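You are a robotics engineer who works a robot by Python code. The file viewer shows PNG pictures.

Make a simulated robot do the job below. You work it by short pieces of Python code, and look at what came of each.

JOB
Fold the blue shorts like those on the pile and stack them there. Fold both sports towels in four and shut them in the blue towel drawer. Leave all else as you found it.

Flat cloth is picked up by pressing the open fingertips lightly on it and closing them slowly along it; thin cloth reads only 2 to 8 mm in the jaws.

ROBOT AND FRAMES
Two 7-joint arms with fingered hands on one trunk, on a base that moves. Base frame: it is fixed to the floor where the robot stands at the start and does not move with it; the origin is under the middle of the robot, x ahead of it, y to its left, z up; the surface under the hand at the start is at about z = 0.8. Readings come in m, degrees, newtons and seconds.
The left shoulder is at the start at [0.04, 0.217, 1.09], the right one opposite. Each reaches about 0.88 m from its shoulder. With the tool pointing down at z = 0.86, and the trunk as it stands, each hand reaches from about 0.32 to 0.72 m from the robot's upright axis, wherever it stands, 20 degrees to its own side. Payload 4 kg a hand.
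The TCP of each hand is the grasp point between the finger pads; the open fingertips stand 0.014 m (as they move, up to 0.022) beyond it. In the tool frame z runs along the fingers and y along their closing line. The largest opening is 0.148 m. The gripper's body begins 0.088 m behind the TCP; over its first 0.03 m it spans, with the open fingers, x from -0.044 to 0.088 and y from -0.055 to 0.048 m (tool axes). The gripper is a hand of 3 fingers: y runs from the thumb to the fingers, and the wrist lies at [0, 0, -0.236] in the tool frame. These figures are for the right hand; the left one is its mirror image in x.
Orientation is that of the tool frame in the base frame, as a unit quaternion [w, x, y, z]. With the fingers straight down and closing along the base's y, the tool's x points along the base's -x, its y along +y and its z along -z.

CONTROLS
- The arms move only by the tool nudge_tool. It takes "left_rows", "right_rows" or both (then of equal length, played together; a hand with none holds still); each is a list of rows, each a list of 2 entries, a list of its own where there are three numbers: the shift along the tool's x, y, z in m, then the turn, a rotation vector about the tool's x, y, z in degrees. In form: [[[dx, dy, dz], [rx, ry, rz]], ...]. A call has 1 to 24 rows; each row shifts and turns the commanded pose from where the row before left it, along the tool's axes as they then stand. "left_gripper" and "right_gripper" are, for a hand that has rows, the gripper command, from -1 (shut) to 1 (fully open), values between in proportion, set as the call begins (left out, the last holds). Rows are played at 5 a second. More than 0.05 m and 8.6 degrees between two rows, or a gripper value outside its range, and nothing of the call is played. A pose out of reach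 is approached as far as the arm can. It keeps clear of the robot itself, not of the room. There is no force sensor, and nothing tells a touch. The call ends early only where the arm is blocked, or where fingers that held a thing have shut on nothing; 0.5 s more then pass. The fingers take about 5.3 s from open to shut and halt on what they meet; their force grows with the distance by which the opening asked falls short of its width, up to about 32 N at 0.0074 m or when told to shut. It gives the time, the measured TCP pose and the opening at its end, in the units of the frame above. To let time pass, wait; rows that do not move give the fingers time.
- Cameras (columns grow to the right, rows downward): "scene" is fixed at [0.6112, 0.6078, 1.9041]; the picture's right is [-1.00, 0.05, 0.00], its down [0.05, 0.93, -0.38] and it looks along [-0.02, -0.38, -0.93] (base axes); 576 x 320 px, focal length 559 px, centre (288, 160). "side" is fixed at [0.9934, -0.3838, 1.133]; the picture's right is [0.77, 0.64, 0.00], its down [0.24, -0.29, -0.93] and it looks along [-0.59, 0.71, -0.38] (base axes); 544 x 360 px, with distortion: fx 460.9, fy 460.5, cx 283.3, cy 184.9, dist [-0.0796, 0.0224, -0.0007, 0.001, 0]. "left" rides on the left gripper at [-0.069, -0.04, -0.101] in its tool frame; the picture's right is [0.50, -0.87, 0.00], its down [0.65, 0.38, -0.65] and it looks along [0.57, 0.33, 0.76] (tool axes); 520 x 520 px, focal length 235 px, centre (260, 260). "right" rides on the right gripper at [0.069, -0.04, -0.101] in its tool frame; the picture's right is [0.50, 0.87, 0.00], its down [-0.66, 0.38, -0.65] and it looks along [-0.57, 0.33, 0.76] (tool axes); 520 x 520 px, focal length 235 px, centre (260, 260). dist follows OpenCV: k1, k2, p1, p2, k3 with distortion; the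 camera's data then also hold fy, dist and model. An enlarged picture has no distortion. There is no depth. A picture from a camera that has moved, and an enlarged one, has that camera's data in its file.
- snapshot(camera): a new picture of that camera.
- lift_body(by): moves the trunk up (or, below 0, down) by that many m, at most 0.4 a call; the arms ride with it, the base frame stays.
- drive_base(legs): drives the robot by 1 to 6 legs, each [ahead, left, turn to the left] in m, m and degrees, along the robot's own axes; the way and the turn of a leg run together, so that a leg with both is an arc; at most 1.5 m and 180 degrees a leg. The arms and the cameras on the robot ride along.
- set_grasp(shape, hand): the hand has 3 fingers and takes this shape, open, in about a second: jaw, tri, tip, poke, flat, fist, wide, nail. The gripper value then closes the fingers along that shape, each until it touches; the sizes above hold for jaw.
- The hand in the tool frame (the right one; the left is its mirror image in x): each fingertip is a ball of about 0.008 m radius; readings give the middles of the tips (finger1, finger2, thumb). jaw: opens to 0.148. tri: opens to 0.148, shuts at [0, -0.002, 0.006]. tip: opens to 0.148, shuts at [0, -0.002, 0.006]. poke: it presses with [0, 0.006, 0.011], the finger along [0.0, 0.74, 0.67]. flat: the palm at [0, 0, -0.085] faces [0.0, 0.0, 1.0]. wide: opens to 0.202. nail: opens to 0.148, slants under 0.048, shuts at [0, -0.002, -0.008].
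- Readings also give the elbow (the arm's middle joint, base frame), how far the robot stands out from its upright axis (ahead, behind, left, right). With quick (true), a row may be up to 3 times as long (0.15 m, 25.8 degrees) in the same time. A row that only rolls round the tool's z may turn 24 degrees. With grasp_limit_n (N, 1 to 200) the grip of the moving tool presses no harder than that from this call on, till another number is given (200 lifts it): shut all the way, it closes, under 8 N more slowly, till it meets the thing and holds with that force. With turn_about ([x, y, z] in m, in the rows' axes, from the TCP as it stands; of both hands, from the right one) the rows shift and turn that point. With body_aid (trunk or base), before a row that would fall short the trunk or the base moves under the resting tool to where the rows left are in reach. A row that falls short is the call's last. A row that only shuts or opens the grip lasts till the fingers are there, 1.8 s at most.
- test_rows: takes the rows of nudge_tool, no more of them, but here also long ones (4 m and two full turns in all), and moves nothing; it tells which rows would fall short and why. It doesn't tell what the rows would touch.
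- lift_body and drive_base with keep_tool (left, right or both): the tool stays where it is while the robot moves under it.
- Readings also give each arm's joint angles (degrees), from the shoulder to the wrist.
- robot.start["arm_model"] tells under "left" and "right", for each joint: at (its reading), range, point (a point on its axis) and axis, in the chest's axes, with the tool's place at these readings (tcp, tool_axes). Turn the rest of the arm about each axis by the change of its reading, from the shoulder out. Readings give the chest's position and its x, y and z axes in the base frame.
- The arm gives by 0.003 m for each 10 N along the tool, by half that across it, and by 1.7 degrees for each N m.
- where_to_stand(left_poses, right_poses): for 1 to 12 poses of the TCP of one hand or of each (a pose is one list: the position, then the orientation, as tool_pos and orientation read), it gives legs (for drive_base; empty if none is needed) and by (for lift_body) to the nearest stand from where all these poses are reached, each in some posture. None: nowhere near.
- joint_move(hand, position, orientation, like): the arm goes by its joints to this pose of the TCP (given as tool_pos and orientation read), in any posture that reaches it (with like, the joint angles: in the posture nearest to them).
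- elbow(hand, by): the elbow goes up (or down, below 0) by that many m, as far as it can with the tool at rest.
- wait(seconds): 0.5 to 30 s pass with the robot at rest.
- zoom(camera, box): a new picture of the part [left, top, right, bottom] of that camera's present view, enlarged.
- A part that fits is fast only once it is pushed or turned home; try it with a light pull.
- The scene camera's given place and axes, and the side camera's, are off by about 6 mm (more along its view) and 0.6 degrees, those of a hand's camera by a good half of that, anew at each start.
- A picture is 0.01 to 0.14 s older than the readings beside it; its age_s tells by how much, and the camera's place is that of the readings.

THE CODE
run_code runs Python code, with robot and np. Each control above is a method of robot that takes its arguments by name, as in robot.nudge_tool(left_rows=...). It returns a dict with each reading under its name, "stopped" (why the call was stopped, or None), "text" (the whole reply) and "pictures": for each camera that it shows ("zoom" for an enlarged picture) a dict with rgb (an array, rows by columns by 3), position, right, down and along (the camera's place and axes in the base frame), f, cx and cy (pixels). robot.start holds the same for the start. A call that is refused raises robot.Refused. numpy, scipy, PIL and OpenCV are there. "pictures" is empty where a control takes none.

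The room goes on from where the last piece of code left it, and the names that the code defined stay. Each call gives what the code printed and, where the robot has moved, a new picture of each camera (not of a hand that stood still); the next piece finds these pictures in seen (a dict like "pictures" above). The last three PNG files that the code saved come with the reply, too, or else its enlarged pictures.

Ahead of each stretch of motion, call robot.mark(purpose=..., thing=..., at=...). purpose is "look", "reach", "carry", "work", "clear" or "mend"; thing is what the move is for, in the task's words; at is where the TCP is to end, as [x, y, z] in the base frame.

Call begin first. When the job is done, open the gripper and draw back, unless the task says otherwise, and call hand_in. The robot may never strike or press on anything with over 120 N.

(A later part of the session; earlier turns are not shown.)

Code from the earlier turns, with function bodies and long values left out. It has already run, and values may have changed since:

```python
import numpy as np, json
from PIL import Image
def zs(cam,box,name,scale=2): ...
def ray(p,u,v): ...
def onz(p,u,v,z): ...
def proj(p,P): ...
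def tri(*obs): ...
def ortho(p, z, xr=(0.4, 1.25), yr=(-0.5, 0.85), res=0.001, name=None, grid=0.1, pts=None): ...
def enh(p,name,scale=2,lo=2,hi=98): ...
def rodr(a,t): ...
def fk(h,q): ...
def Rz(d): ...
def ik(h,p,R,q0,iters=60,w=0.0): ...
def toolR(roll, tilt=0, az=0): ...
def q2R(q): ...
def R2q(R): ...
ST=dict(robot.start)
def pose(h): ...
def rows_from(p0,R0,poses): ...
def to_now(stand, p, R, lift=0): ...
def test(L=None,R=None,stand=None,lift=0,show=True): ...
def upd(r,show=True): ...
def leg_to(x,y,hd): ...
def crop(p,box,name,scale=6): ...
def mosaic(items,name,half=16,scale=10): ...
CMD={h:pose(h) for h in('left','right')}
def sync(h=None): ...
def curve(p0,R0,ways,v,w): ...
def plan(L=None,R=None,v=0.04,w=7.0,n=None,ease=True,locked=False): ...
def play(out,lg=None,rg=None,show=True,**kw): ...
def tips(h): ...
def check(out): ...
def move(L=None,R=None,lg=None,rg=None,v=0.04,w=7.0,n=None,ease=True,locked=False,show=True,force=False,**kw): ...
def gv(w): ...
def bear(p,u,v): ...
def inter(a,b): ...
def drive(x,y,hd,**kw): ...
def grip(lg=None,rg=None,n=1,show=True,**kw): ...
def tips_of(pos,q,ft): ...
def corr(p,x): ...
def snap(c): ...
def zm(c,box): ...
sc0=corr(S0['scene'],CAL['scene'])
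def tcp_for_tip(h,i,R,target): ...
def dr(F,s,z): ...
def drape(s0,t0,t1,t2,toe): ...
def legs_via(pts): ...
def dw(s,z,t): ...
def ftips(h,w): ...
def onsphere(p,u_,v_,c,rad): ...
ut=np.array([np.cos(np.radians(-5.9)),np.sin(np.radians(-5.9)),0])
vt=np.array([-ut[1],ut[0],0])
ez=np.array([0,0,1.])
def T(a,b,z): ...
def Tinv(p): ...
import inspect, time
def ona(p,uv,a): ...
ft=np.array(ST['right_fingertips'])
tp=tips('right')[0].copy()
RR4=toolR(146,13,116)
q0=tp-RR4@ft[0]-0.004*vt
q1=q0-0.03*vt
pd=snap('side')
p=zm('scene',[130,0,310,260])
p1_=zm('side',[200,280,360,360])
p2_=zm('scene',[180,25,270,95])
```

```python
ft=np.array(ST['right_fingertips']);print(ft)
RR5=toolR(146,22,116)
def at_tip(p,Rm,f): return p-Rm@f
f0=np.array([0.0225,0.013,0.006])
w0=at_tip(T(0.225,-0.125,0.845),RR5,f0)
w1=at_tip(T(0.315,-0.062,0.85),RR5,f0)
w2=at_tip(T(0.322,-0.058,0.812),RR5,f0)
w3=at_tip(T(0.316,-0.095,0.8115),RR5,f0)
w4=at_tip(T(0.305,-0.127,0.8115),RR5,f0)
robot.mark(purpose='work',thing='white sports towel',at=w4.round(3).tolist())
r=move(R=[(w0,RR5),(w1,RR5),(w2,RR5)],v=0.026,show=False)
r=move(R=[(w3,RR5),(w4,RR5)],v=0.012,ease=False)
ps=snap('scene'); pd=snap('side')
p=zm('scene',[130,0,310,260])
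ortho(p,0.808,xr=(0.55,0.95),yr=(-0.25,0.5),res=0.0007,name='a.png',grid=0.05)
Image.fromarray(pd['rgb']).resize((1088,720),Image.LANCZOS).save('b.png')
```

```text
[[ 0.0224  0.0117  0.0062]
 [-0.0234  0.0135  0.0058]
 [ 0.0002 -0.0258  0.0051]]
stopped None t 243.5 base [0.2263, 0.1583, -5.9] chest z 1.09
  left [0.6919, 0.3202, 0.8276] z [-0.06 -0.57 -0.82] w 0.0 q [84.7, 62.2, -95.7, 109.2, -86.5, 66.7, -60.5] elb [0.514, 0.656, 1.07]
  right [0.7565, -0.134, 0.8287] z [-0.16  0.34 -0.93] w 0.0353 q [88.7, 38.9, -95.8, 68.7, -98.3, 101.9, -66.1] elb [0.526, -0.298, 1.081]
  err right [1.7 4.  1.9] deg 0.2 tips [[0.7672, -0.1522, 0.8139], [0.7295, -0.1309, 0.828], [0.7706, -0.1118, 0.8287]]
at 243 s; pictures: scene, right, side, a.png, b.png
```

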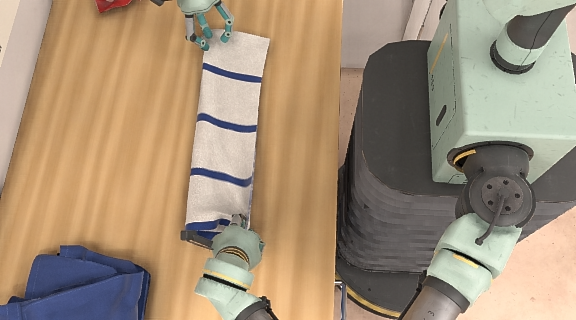

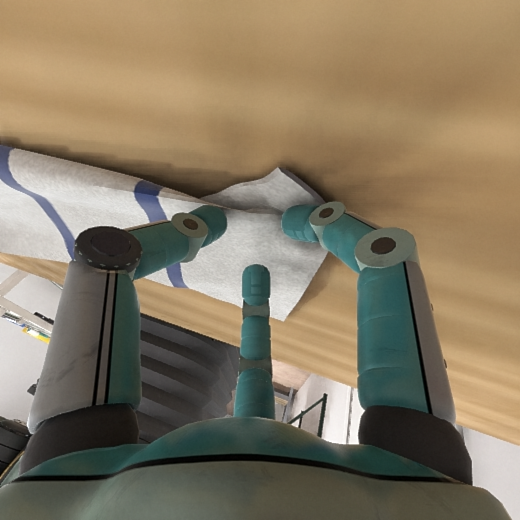

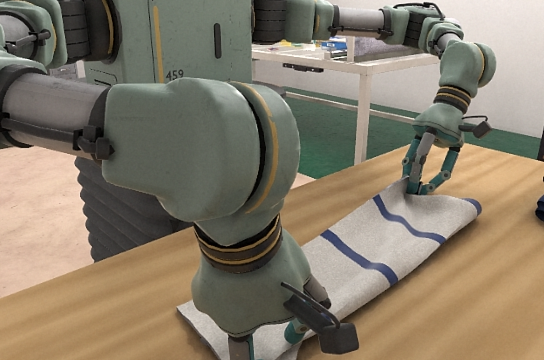

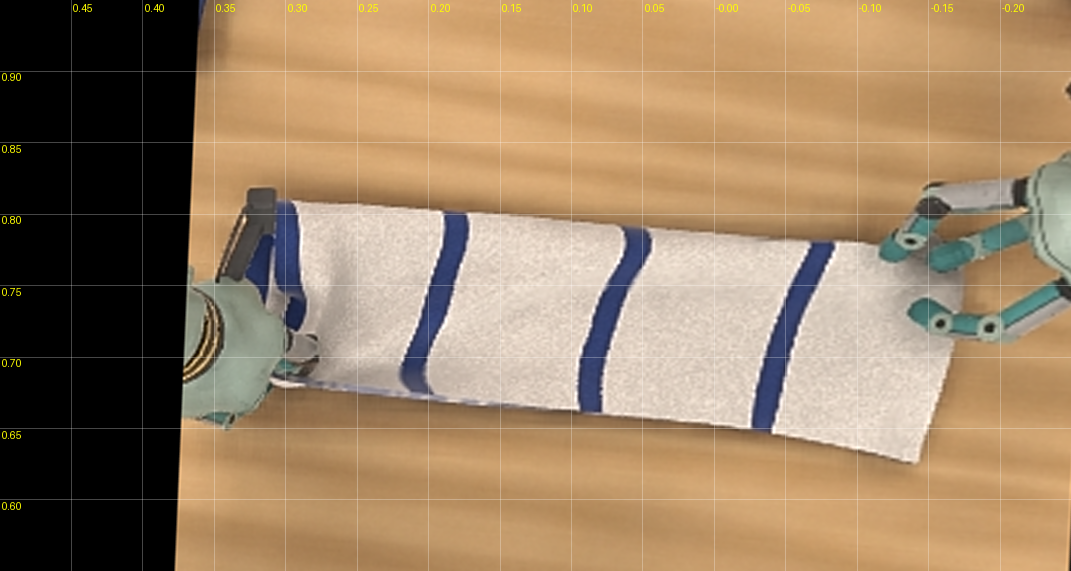

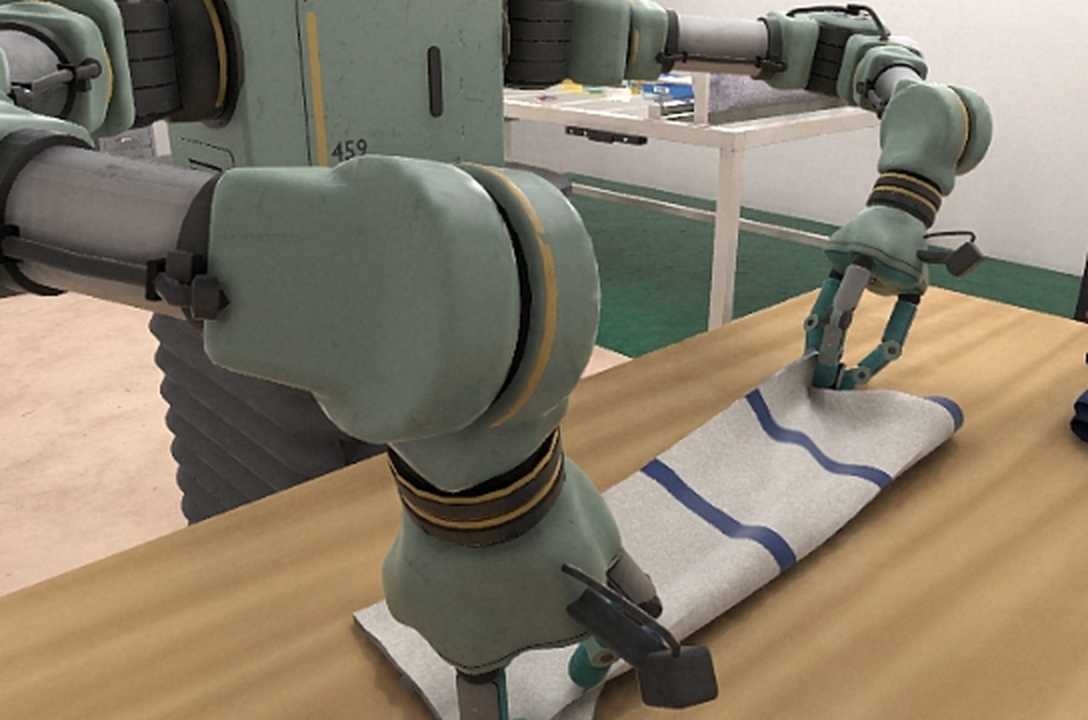

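```python
pl_,Rl_=CMD['left'];pr_,Rr_=CMD['right']
robot.mark(purpose='clear',thing='white sports towel',at=T(0.16,0.42,0.90).round(3).tolist())
r=move(L=[(pl_+0.008*vt+0.008*ez,Rl_)],R=[(pr_+0.04*ez,Rr_)],n=5,ease=False,lg=gv(0.05),show=False)
r=move(L=[(T(0.178,0.385,0.85),Rl_),(T(0.16,0.42,0.90),toolR(20,30,-70))],R=[(T(0.26,-0.13,0.91),toolR(146,15,100)),(T(0.20,-0.14,0.95),toolR(146,10,60))],v=0.025)
ps=snap('scene'); pd=snap('side')
p=zm('scene',[130,0,310,260])
ortho(p,0.808,xr=(0.55,0.95),yr=(-0.25,0.5),res=0.0007,name='a.png',grid=0.05)
Image.fromarray(pd['rgb']).resize((1088,720),Image.LANCZOS).save('b.png')
```

```text
stopped None t 247.0 base [0.2263, 0.1583, -5.9] chest z 1.09
  left [0.6774, 0.4024, 0.8988] z [ 0.17 -0.47 -0.87] w 0.0508 q [94.2, 77.6, -92.0, 121.6, -97.9, 74.5, -43.8] elb [0.43, 0.706, 1.098]
  right [0.6586, -0.1575, 0.9493] z [ 0.08  0.15 -0.99] w 0.0356 q [105.5, 57.8, -93.2, 110.9, -109.8, 104.9, -41.2] elb [0.428, -0.376, 1.148]
  err left [ 1.1  1.1 -1.2] deg 0.1 tips [[0.7012, 0.4227, 0.8848], [0.6459, 0.4026, 0.8865], [0.6883, 0.3732, 0.9099]]
  err right [ 0.1  2.3 -0.7] deg 0.4 tips [[0.671, -0.1803, 0.9406], [0.6328, -0.1544, 0.9414], [0.6735, -0.1358, 0.9486]]
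at 247 s; pictures: scene, right, left, side, a.png, b.png
```

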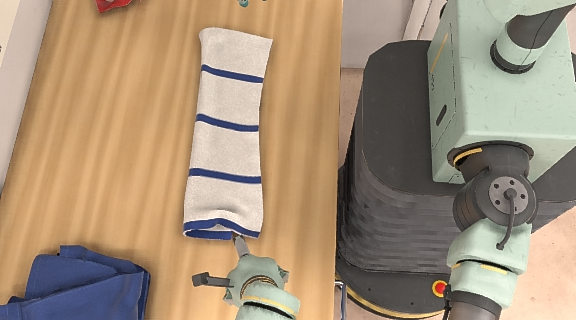

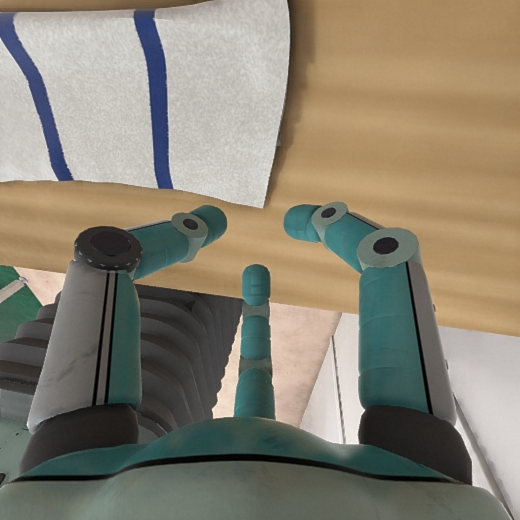

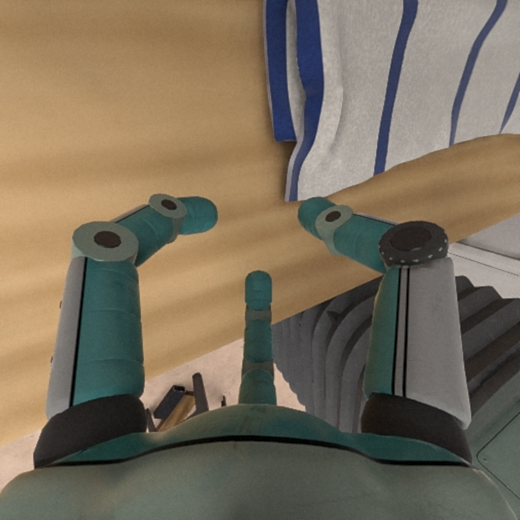

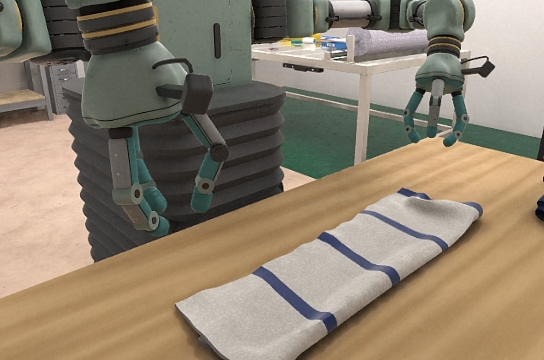

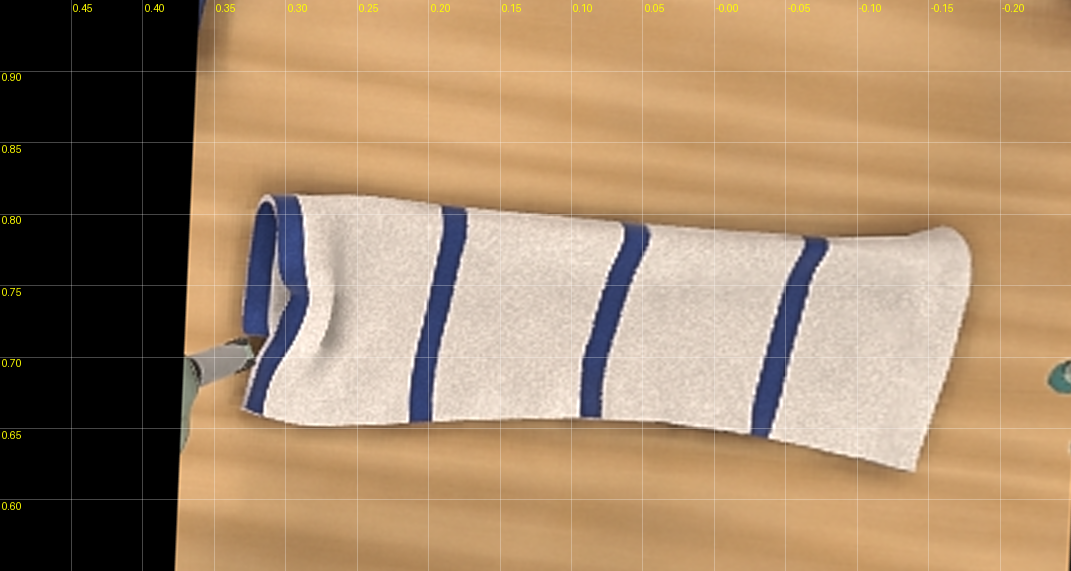

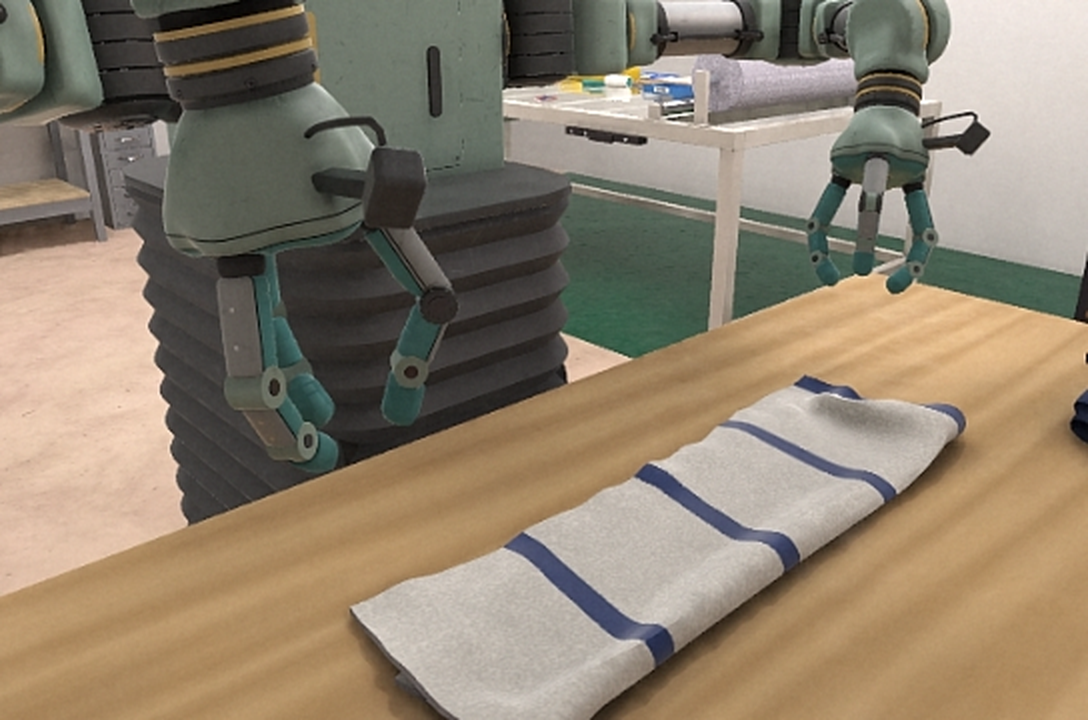

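```python
p2_=zm('scene',[310,250,400,320]);Image.fromarray(p2_['rgb']).resize((p2_['rgb'].shape[1]*2,p2_['rgb'].shape[0]*2),Image.LANCZOS).save('a.png')
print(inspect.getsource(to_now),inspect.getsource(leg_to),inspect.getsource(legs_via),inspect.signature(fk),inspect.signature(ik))
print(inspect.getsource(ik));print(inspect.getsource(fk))
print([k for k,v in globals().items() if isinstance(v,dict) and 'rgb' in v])
```

```text
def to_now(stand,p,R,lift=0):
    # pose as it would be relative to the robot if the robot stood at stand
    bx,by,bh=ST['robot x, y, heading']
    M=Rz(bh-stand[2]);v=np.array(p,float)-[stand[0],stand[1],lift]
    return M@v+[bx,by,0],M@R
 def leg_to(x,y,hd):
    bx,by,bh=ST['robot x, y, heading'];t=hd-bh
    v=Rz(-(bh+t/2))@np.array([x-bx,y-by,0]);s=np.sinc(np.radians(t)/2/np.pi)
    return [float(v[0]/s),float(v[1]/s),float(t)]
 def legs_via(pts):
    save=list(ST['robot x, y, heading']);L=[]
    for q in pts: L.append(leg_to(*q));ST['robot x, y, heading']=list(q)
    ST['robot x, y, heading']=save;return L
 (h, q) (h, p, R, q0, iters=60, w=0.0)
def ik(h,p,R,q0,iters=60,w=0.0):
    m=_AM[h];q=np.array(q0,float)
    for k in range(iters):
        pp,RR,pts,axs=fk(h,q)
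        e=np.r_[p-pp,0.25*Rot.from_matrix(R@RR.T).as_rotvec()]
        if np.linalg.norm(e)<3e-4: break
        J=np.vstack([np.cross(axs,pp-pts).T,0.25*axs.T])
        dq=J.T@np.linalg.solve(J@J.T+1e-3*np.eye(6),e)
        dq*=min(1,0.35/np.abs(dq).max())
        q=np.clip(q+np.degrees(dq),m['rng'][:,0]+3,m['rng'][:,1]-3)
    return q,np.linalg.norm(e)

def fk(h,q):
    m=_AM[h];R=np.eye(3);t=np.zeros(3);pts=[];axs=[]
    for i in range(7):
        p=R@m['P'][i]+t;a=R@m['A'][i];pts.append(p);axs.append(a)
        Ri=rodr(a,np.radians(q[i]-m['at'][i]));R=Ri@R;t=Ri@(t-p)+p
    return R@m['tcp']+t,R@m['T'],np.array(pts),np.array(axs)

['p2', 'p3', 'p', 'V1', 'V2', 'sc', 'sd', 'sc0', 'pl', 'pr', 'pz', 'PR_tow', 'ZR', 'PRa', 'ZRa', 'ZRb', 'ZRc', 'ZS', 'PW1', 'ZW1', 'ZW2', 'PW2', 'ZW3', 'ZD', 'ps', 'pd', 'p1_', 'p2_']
at 247 s; pictures: a.png
```

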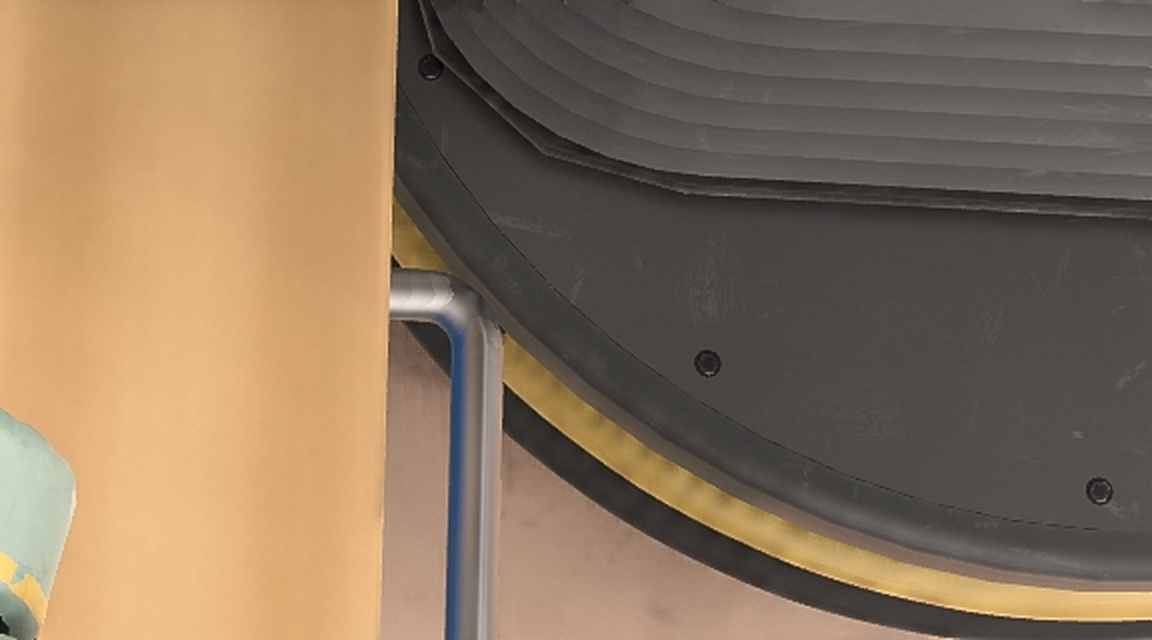

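```python
for z in(0.68,0.70,0.72):
    print(z,[Tinv(onz(p2_,u/2,v/2,z)).round(4).tolist() for u,v in[(476,400),(472,630),(410,294),(447,630),(497,630)]])
def stand(a,b,th): 
    q=T(a,b,0);return (float(q[0]),float(q[1]),th-5.9)
def tR(roll,tilt=0,az=0): return toolR(roll-5.9,tilt,az-5.9)   # in the table frame
for th in(35,50,65):
  for lift in(0,-0.1):
    st=stand(-0.33,-0.05,th)
    Rh=tR(90,65,0)
    r=test(L=[(T(-0.10,0.465,0.80),tR(90,50,0)),(T(-0.08,0.465,0.725),Rh),(T(-0.02,0.465,0.70),Rh),(T(-0.2,0.465,0.70),Rh),(T(-0.36,0.465,0.70),Rh)],stand=st,lift=lift,show=False)
    print(th,lift,r['text'].split('\n')[0][:400])
Image.fromarray(sc0['rgb']).resize((1152,640),Image.LANCZOS).save('a.png')
Image.fromarray(np.hstack([robot.start['pictures']['left']['rgb'],robot.start['pictures']['right']['rgb']])).save('b.png')
```

```text
0.68 [[-0.029, 0.4246, 0.68], [-0.0293, 0.4768, 0.68], [-0.0128, 0.4009, 0.68], [-0.0236, 0.4771, 0.68], [-0.035, 0.4764, 0.68]]
0.7 [[-0.0274, 0.4278, 0.7], [-0.0277, 0.4792, 0.7], [-0.0115, 0.4045, 0.7], [-0.0221, 0.4795, 0.7], [-0.0334, 0.4789, 0.7]]
0.72 [[-0.0258, 0.4311, 0.72], [-0.0262, 0.4816, 0.72], [-0.0103, 0.4082, 0.72], [-0.0206, 0.482, 0.72], [-0.0317, 0.4813, 0.72]]
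35 0 every row is in reach
35 -0.1 every row is in reach
50 0 every row is in reach
50 -0.1 every row is in reach
65 0 every row is in reach
65 -0.1 every row is in reach
at 247 s; pictures: scene, side, a.png, b.png
```

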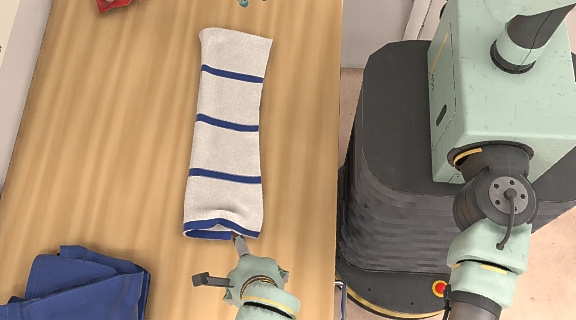

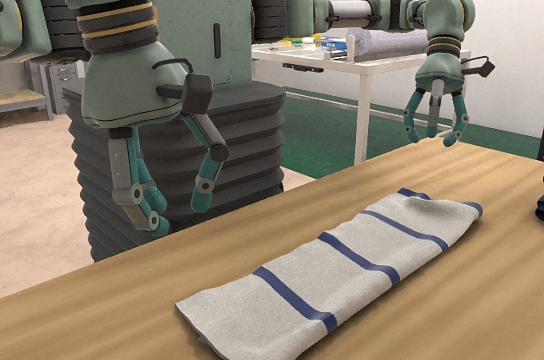

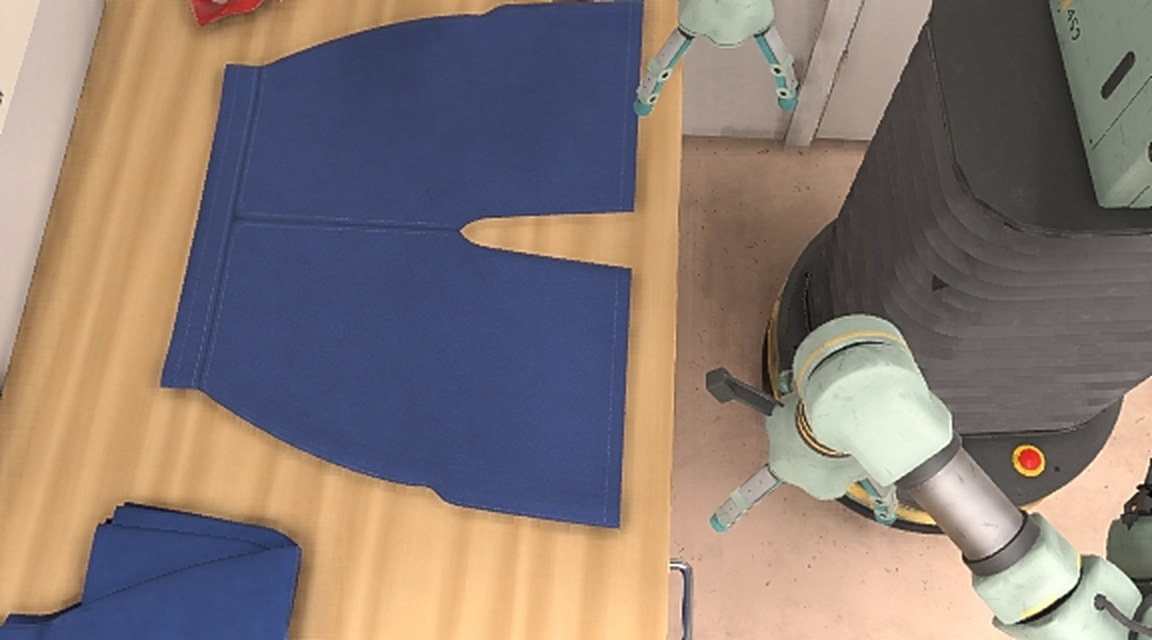

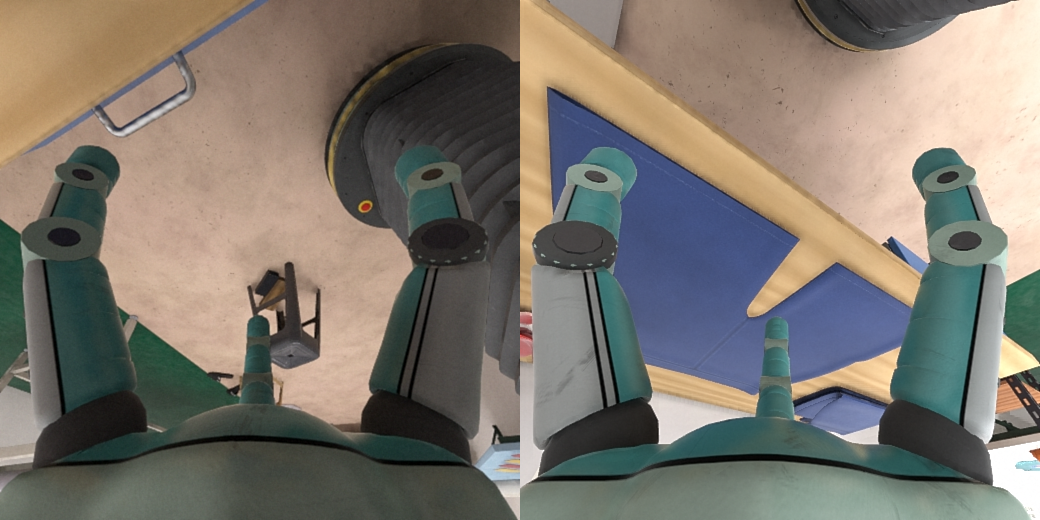

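```python
pl0=robot.start['pictures']['left']
print([onz(pl0,u,v,0).round(2).tolist() for u,v in[(290,263),(318,290),(250,288)]])
print('wall',[onz(sc0,u/2,v/2,0).round(3).tolist() for u,v in[(690,137),(790,145),(810,147),(860,141)]])
for a_,b_,th in[(-0.30,-0.02,15),(-0.31,-0.04,25),(-0.31,-0.05,32)]:
    st=stand(a_,b_,th)
    Rh=tR(90,65,0)
    r=test(L=[(T(-0.10,0.465,0.80),tR(90,50,0)),(T(-0.08,0.465,0.725),Rh),(T(-0.02,0.465,0.70),Rh),(T(-0.2,0.465,0.70),Rh),(T(-0.3,0.465,0.70),Rh),(T(-0.38,0.465,0.70),Rh)],stand=st,show=False)
    print(th,np.round(st,3),r['text'].split('\n')[0][:400])
    for nm,Lp,Rp in[('L far',(T(0.31,0.095,0.815),tR(60)),(T(0.15,0.105,0.815),tR(120))),('R far',(T(0.16,0.105,0.815),tR(120)),(T(0.31,0.095,0.815),tR(60)))]:
        r=test(L=[Lp],stand=st,show=False);r2=test(R=[Rp],stand=st,show=False)
        print('   ',nm,r['text'].split('\n')[0][:300],'|',r2['text'].split('\n')[0][:300])
```

```text
[[-0.41, 0.63, 0.0], [-0.71, 0.57, 0.0], [-0.47, 0.95, 0.0]]
wall [[0.352, -0.55, 0.0], [0.158, -0.522, 0.0], [0.12, -0.516, 0.0], [0.021, -0.525, 0.0]]
15 [0.174 0.011 9.1  ] every row is in reach
    L far every row is in reach | every row is in reach
    R far every row is in reach | every row is in reach
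25 [ 1.62e-01 -8.00e-03  1.91e+01] every row is in reach
    L far left hand would fall short: row 1 (row 1: joint 2 at its end (1 is at the shoulder); short by 0.032 m and 2.0 degrees; no clear posture reaches the last pose from here; it does with the base 0.1 m ahead and 0.0 to the left; it does with the tool turned by [-26.0, -15.0, 0.0] degrees about the base a | every row is in reach
    R far every row is in reach | every row is in reach
32 [ 1.61e-01 -1.80e-02  2.61e+01] every row is in reach
    L far left hand would fall short: row 1 (row 1: joint 2 at its end (1 is at the shoulder); short by 0.059 m and 4.0 degrees; no clear posture reaches the last pose from here; it does with the base 0.2 m ahead and 0.0 to the left; it does with the tool turned by [-28.0, -11.0, 0.0] degrees about the base a | every row is in reach
    R far every row is in reach | every row is in reach
at 247 s; pictures: scene, side
```

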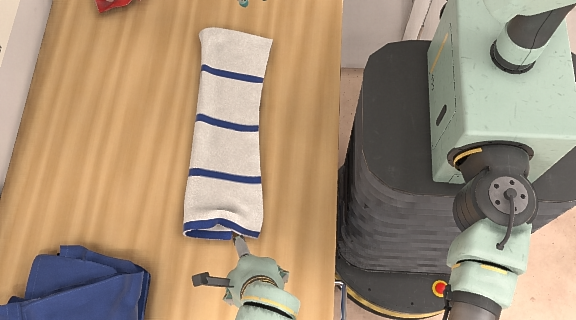

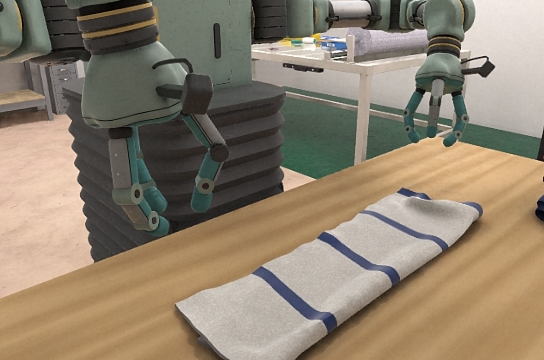

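```python
S1=stand(-0.315,-0.05,25)
robot.mark(purpose='reach',thing='blue towel drawer',at=T(-0.02,0.465,0.70).round(3).tolist())
r=drive(*S1)
print(r['text'][:300]);print(Tinv(np.array(ST['robot x, y, heading'][:2]+[0])),Tinv(pose('left')[0]))
```

```text
stopped None t 249.4 base [0.1553, -0.0181, 18.7] chest z 1.09
  left [0.4652, 0.3913, 0.899] z [ 0.35 -0.36 -0.87] w 0.0508 q [94.3, 77.5, -92.0, 121.6, -97.8, 74.6, -43.8] elb [0.116, 0.566, 1.098]
  right [0.6786, -0.126, 0.9495] z [ 0.01  0.17 -0.99] w 0.0356 q [105.5, 57.8, -93.2, 110.7, -109.8, 104.9, -41.3] elb [0.557, -0.42, 1.148]
t: 249.4
left_tool_pos: [0.4652, 0.3913, 0.899]
left_orientation: [0.097, -0.363, 0.895, -0.24]
left_width: 0.0508
left_shape: jaw
left_fingertips: [[-0.0293, 0.0165, 0.0066], [0.0296, 0.0156, 0.0052], [-0.0003, -0.0325, 0.006]]
left_joint angles: [94.3, 77.5, -92.0, 121.6, -97.8, 74.6, -43.8]
left_
[-0.31515124 -0.0507641   0.        ] [-0.0489761   0.38832264  0.899     ]
at 249 s; pictures: scene, right, left, side
```

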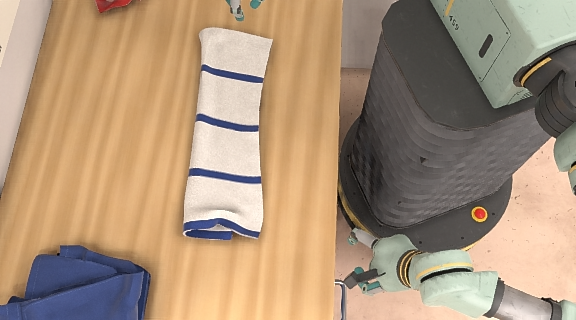

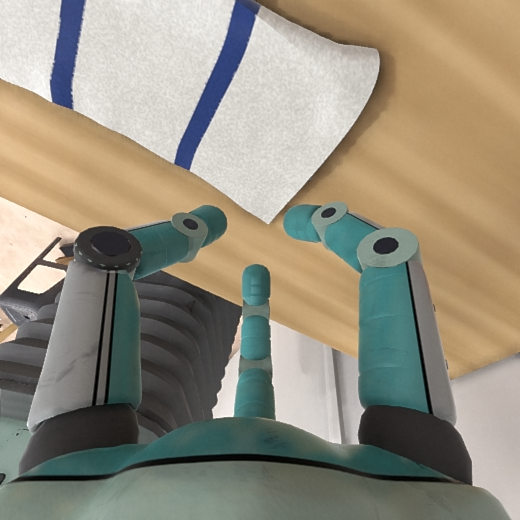

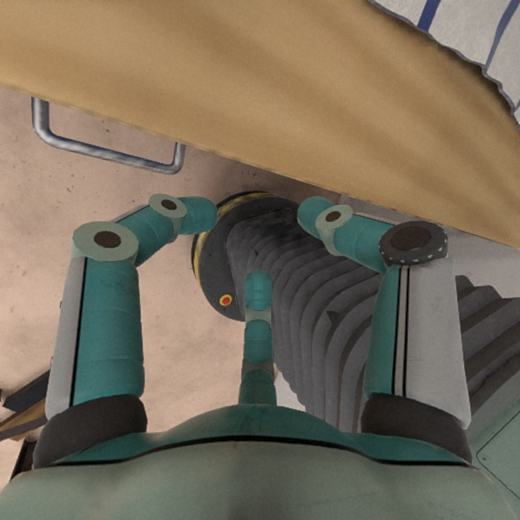

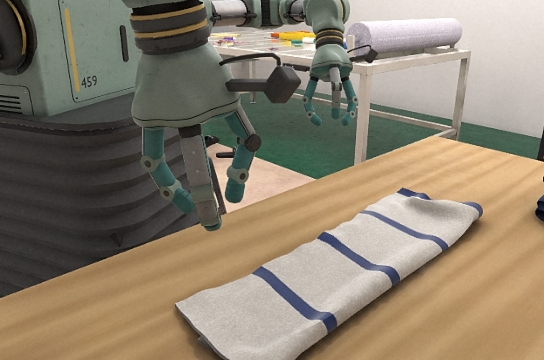

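```python
PH=seen['left']
X1,e1=tri((PH,177,171),(pl0,192,94),(p2_,477/2,296/2));X2,e2=tri((PH,41,138),(pl0,119,135))
print(Tinv(X1).round(4),np.round(e1,4),Tinv(X2).round(4),np.round(e2,4))
X1,e1=tri((PH,177,171),(pl0,192,94));print(Tinv(X1).round(4),np.round(e1,4))
```

```text
[-0.0264  0.4089  0.7173] [0.0022 0.0023 0.0018] [-0.0269  0.5303  0.6908] [0.0005 0.0005]
[-0.0268  0.41    0.7129] [0.0018 0.0018]
at 249 s; pictures: none, as the robot has not moved
```

```python
Rh=tR(90,65,0)
robot.mark(purpose='reach',thing='blue towel drawer',at=T(-0.02,0.468,0.70).round(3).tolist())
r=move(L=[(T(-0.085,0.44,0.82),tR(70,45,-18)),(T(-0.085,0.468,0.733),Rh)],lg=gv(0.055),v=0.035)
zs('left',[130,100,390,360],'a.png',1.5)
```

```text
stopped None t 253.7 base [0.1554, -0.018, 18.7] chest z 1.0899
  left [0.4381, 0.474, 0.7335] z [ 0.9  -0.09 -0.42] w 0.0554 q [-25.2, 39.4, 18.8, 115.1, -114.1, 43.2, -49.2] elb [-0.039, 0.398, 0.829]
  right [0.6784, -0.1265, 0.9495] z [ 0.01  0.17 -0.99] w 0.0356 q [105.1, 57.7, -92.8, 110.5, -110.0, 105.2, -41.5] elb [0.558, -0.42, 1.147]
  err left [ 0.5 -0.3  0.5] deg 0.2 tips [[0.4389, 0.5042, 0.7142], [0.4328, 0.4442, 0.7141], [0.4587, 0.4714, 0.7629]]
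at 254 s; pictures: scene, left, side, a.png
```

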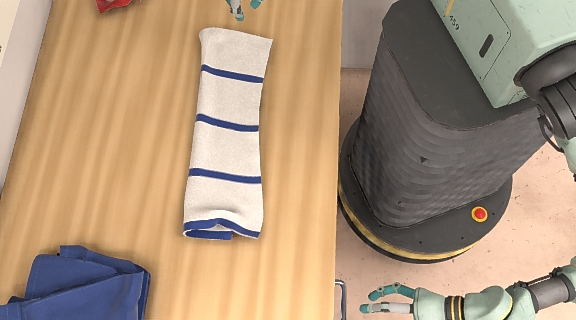

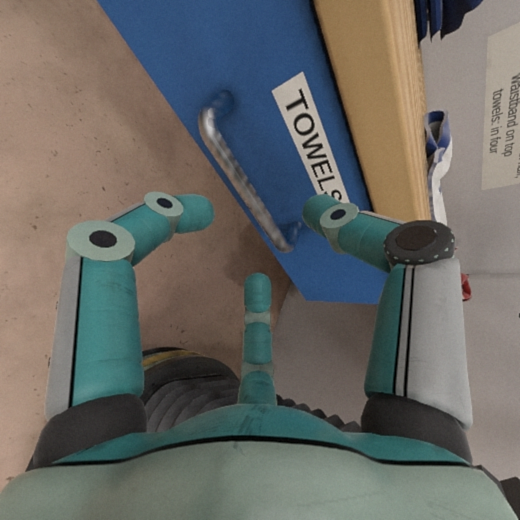

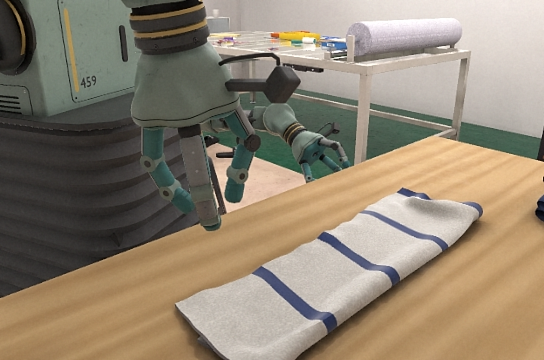

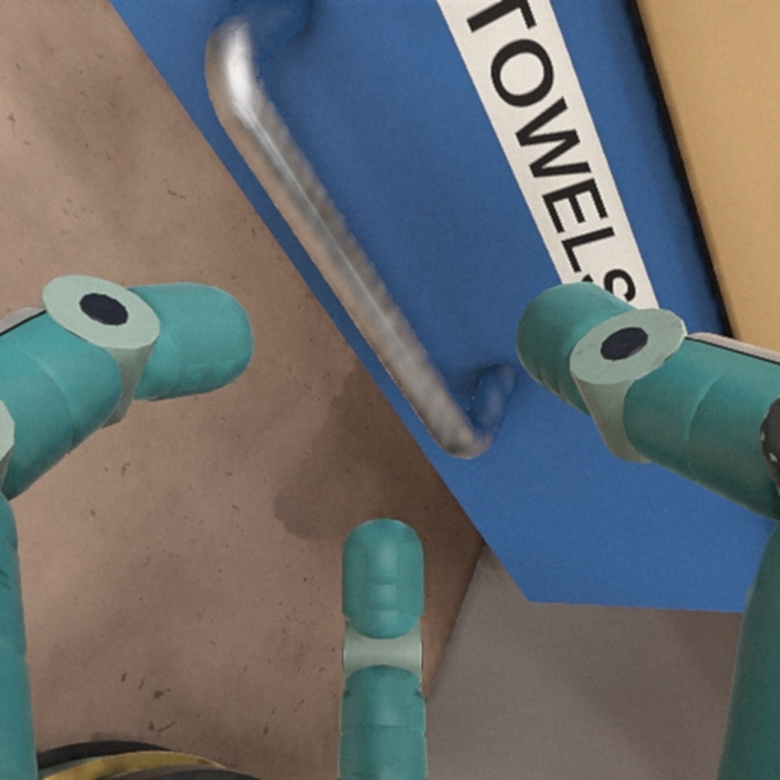

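```python
PH2=seen['left']
X1,e1=tri((PH,177,171),(pl0,192,94),(PH2,288,250));X2,e2=tri((PH,41,138),(pl0,119,135),(PH2,204,117))
print(Tinv(X1).round(4),np.round(e1,4),Tinv(X2).round(4),np.round(e2,4))
print('bar by plane',[ona(PH2,uv,-0.027).round(4).tolist() for uv in[(215,146),(245,191),(275,236)]])
for a_ in(0.005,0.01,0.015):
    print(a_,'feet',[ona(PH2,uv,a_).round(3).tolist() for uv in[(224,100),(295,232)]],'corner',ona(PH2,(305,300),a_).round(3),'bottom',ona(PH2,(98,0),a_).round(3),'top',ona(PH2,(312,0),a_).round(3),ona(PH2,(371,215),a_).round(3),'side',ona(PH2,(380,303),a_).round(3))
```

```text
[-0.0271  0.4107  0.7032] [0.0028 0.0024 0.0008] [-0.0262  0.5279  0.7001] [0.0009 0.0027 0.0028]
bar by plane [[-0.027, 0.5132, 0.6976], [-0.027, 0.4766, 0.6979], [-0.027, 0.4289, 0.6983]]
0.005 feet [[0.005, 0.53, 0.7], [0.005, 0.404, 0.696]] corner [0.005 0.278 0.652] bottom [0.005 0.61  0.655] top [0.005 0.542 0.771] [0.005 0.408 0.768] side [0.005 0.278 0.749]
0.01 feet [[0.01, 0.53, 0.696], [0.01, 0.4, 0.692]] corner [0.01  0.27  0.647] bottom [0.01  0.613 0.651] top [0.01  0.542 0.77 ] [0.01  0.404 0.767] side [0.01  0.27  0.747]
0.015 feet [[0.015, 0.53, 0.693], [0.015, 0.396, 0.689]] corner [0.015 0.262 0.642] bottom [0.015 0.615 0.646] top [0.015 0.543 0.769] [0.015 0.401 0.765] side [0.015 0.262 0.745]
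at 254 s; pictures: none, as the robot has not moved
```

```python
Rh=tR(90,75,0)
bar=T(-0.027,0.468,0.698)
g=bar-Rh@np.array([0,-0.002,-0.008])
print(Tinv(g))
r=test(L=[(g-0.04*Rh[:,2],Rh),(g,Rh),(g-0.2*ut,Rh),(g-0.3*ut,tR(90,70,0)),(g-0.36*ut,tR(90,66,0))],show=False);print(r['text'][:300])
robot.mark(purpose='reach',thing='blue towel drawer',at=g.round(3).tolist())
r=move(L=[(g-0.035*Rh[:,2]-0.002*ez,Rh),(g-0.002*ez,Rh)],lg=gv(0.036),v=0.016)
zs('left',[130,100,390,360],'a.png',1.5)
```

```text
[-0.01979023  0.468       0.6939976 ]
every row is in reach
left fingertips at the last pose, as now bent (base frame): [[0.146, 0.535, 0.675], [0.139, 0.475, 0.675], [0.164, 0.503, 0.724]]
stopped None t 255.3 base [0.1554, -0.018, 18.7] chest z 1.0899
  left [0.5026, 0.4669, 0.6922] z [ 0.96 -0.1  -0.26] w 0.0353 q [-13.1, 30.5, 10.5, 99.1, -97.0, 37.4, -74.3] elb [0.024, 0.367, 0.78]
  right [0.6785, -0.1267, 0.9494] z [ 0.01  0.17 -0.99] w 0.0356 q [105.1, 57.7, -92.8, 110.6, -110.0, 105.2, -41.5] elb [0.558, -0.42, 1.147]
  err left [ 0.2 -0.7  0.2] deg 0.3 tips [[0.5072, 0.4887, 0.6773], [0.5025, 0.4443, 0.6777], [0.5145, 0.4658, 0.7159]]
at 255 s; pictures: scene, left, side, a.png
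```

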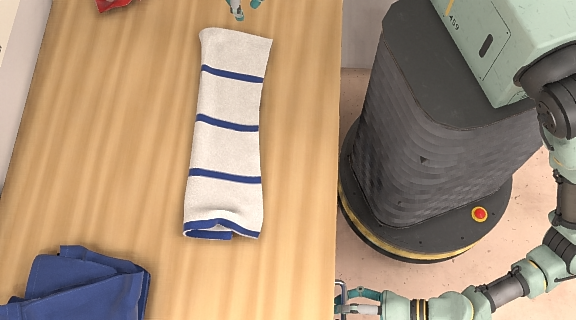

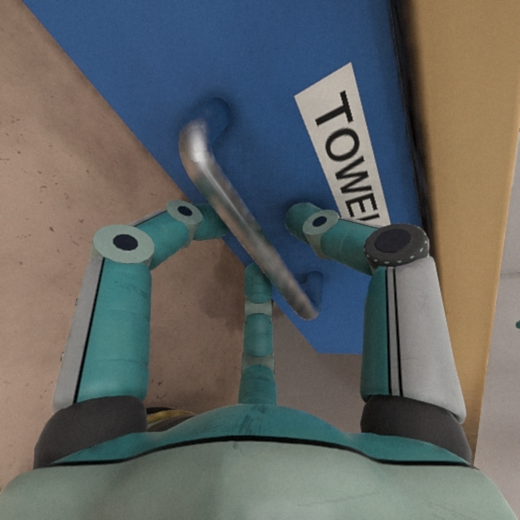

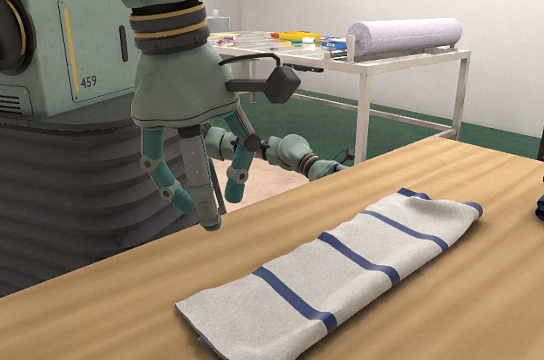

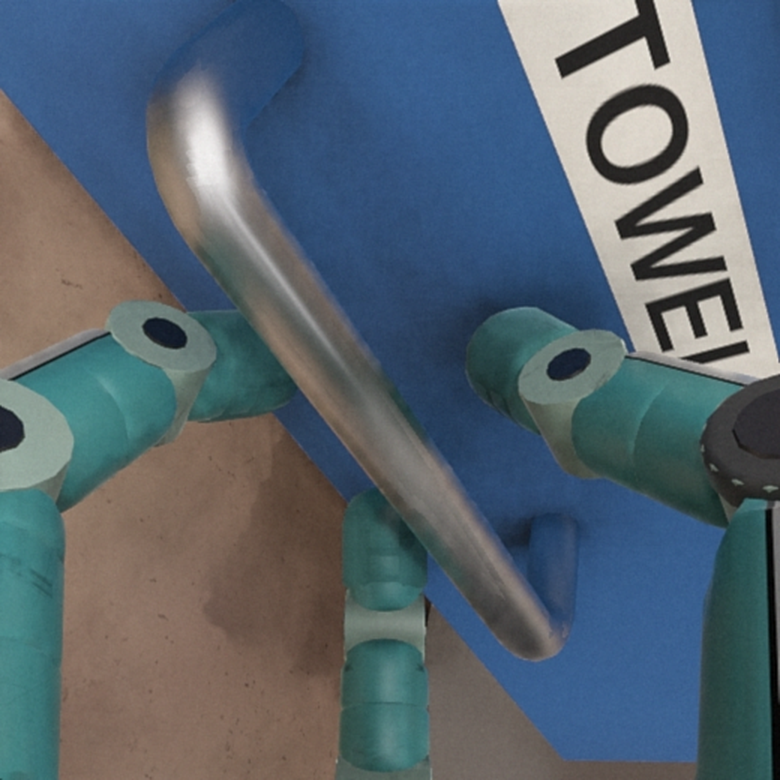

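```python
r=move(L=[(g,Rh)],n=7,ease=False,lg=-1,grasp_limit_n=200)
print(ST['left_fingertips'])
robot.mark(purpose='work',thing='blue towel drawer',at=(g-0.2*ut).round(3).tolist())
r=move(L=[(g-0.03*ut,Rh)],n=4,ease=False)
print(ST['left_width'])
if not r['stopped'] and np.linalg.norm(pose('left')[0]-CMD['left'][0])<0.008:
    r=move(L=[(g-0.2*ut,Rh)],v=0.02)
ps=snap('scene');Image.fromarray(ps['rgb']).resize((1152,640),Image.LANCZOS).save('a.png')
```

```text
stopped None t 257.9 base [0.1554, -0.018, 18.6] chest z 1.0898
  left [0.5037, 0.467, 0.6943] z [ 0.96 -0.1  -0.26] w 0.0022 q [-13.1, 30.8, 10.5, 99.5, -97.5, 37.3, -73.4] elb [0.024, 0.369, 0.781]
  right [0.6787, -0.1269, 0.9493] z [ 0.01  0.17 -0.99] w 0.0356 q [105.1, 57.7, -92.8, 110.7, -110.0, 105.2, -41.4] elb [0.558, -0.42, 1.147]
  err left [ 1.3 -0.6  0.3] deg 0.3 tips [[0.5089, 0.471, 0.6913], [0.5067, 0.4623, 0.6916], [0.5097, 0.4663, 0.7004]]
[[-0.0045, 0.0016, 0.0054], [0.0044, 0.0017, 0.0041], [0.0001, -0.0075, 0.0042]]
stopped None t 259.3 base [0.1554, -0.018, 18.7] chest z 1.0898
  left [0.4793, 0.4691, 0.6947] z [ 0.96 -0.1  -0.26] w 0.0022 q [-17.2, 31.1, 13.4, 101.2, -93.8, 38.2, -76.9] elb [0.003, 0.365, 0.787]
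  right [0.6793, -0.127, 0.9489] z [ 0.01  0.17 -0.99] w 0.0356 q [105.2, 57.8, -92.7, 110.9, -110.0, 105.2, -41.3] elb [0.557, -0.421, 1.147]
  err left [ 6.7 -1.5  0.7] deg 0.3 tips [[0.4841, 0.4724, 0.6925], [0.4823, 0.4643, 0.692], [0.4854, 0.4682, 0.701]]
0.0022
stopped None t 261.6 base [0.1554, -0.018, 18.7] chest z 1.0898
  left [0.3109, 0.4864, 0.6947] z [ 0.96 -0.1  -0.26] w 0.0022 q [-39.0, 26.9, 34.3, 101.9, -75.2, 55.5, -104.8] elb [-0.104, 0.314, 0.828]
  right [0.6791, -0.127, 0.9491] z [ 0.01  0.17 -0.99] w 0.0356 q [105.1, 57.8, -92.7, 110.7, -110.0, 105.2, -41.4] elb [0.558, -0.42, 1.147]
  err left [ 7.4 -1.7  0.7] deg 0.4 tips [[0.3157, 0.4897, 0.6925], [0.3139, 0.4817, 0.692], [0.317, 0.4855, 0.701]]
at 262 s; pictures: scene, left, side, a.png
```

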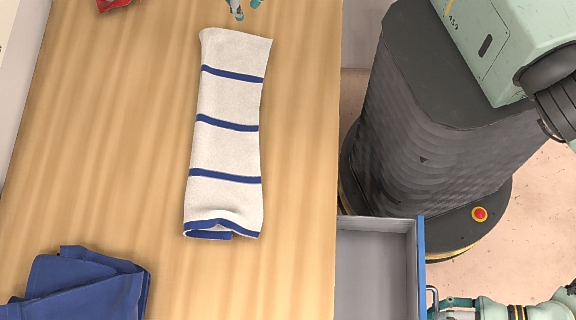

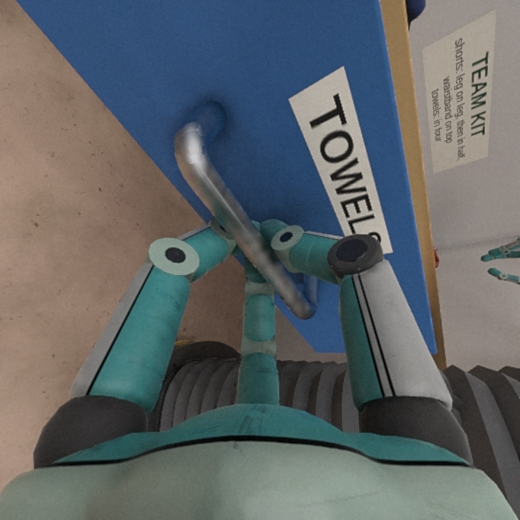

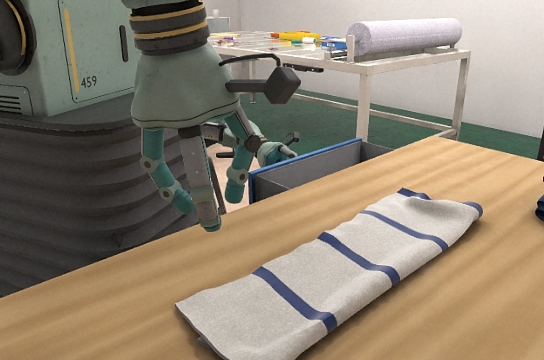

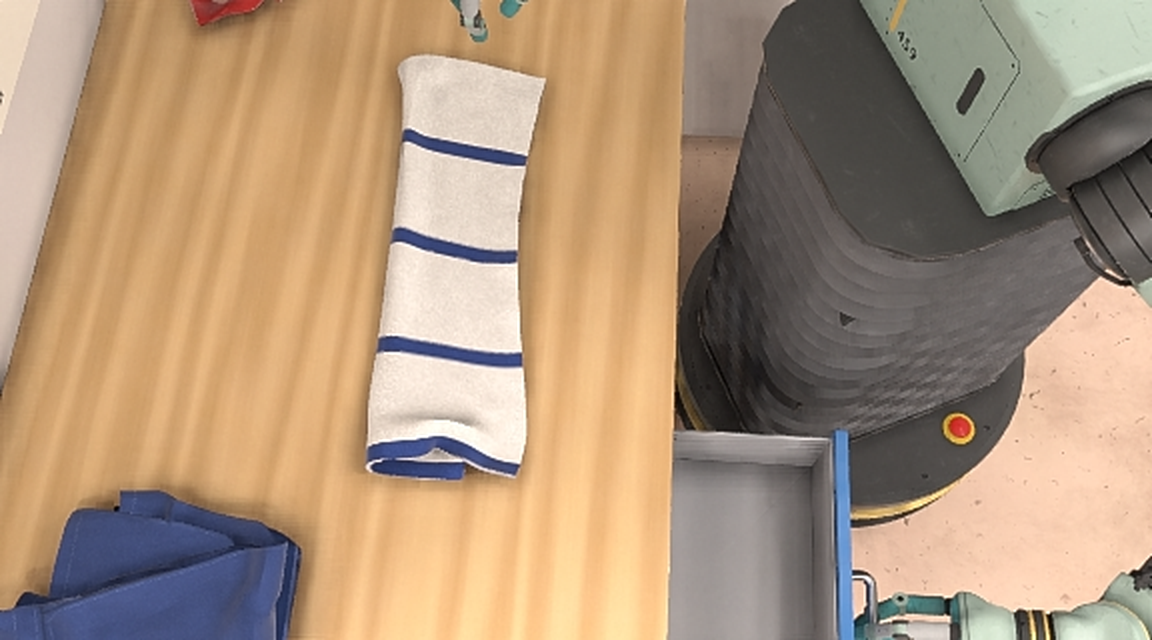

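```python
robot.mark(purpose='work',thing='blue towel drawer',at=(g-0.32*ut).round(3).tolist())
for d,n in[(0.25,4),(0.285,3),(0.315,3),(0.34,3)]:
    r=move(L=[(g-d*ut,Rh)],n=n,ease=False,show=False)
    e=(pose('left')[0]-CMD['left'][0])@ut
    print(d,round(e,4),Tinv(pose('left')[0]).round(3),ST['left_width'],r['stopped'],ST['left_joint angles'])
    if r['stopped'] or e>0.0105 or ST['left_width']>0.005: break
ps=snap('scene');Image.fromarray(ps['rgb']).resize((1152,640),Image.LANCZOS).save('a.png')
```

```text
0.25 0.0075 [-0.262  0.467  0.695] 0.0022 None [-43.9, 25.9, 39.0, 99.0, -71.1, 62.5, -113.0]
0.285 0.0077 [-0.297  0.467  0.695] 0.0022 None [-46.9, 25.4, 41.8, 96.2, -68.9, 67.6, -118.6]
0.315 0.008 [-0.327  0.467  0.695] 0.0022 None [-49.3, 25.2, 43.8, 93.2, -67.2, 72.1, -123.5]
0.34 0.0263 [-0.333  0.467  0.695] 0.0011 None [-50.0, 25.3, 44.4, 91.4, -66.4, 74.9, -126.7]
at 266 s; pictures: scene, left, side, a.png
```

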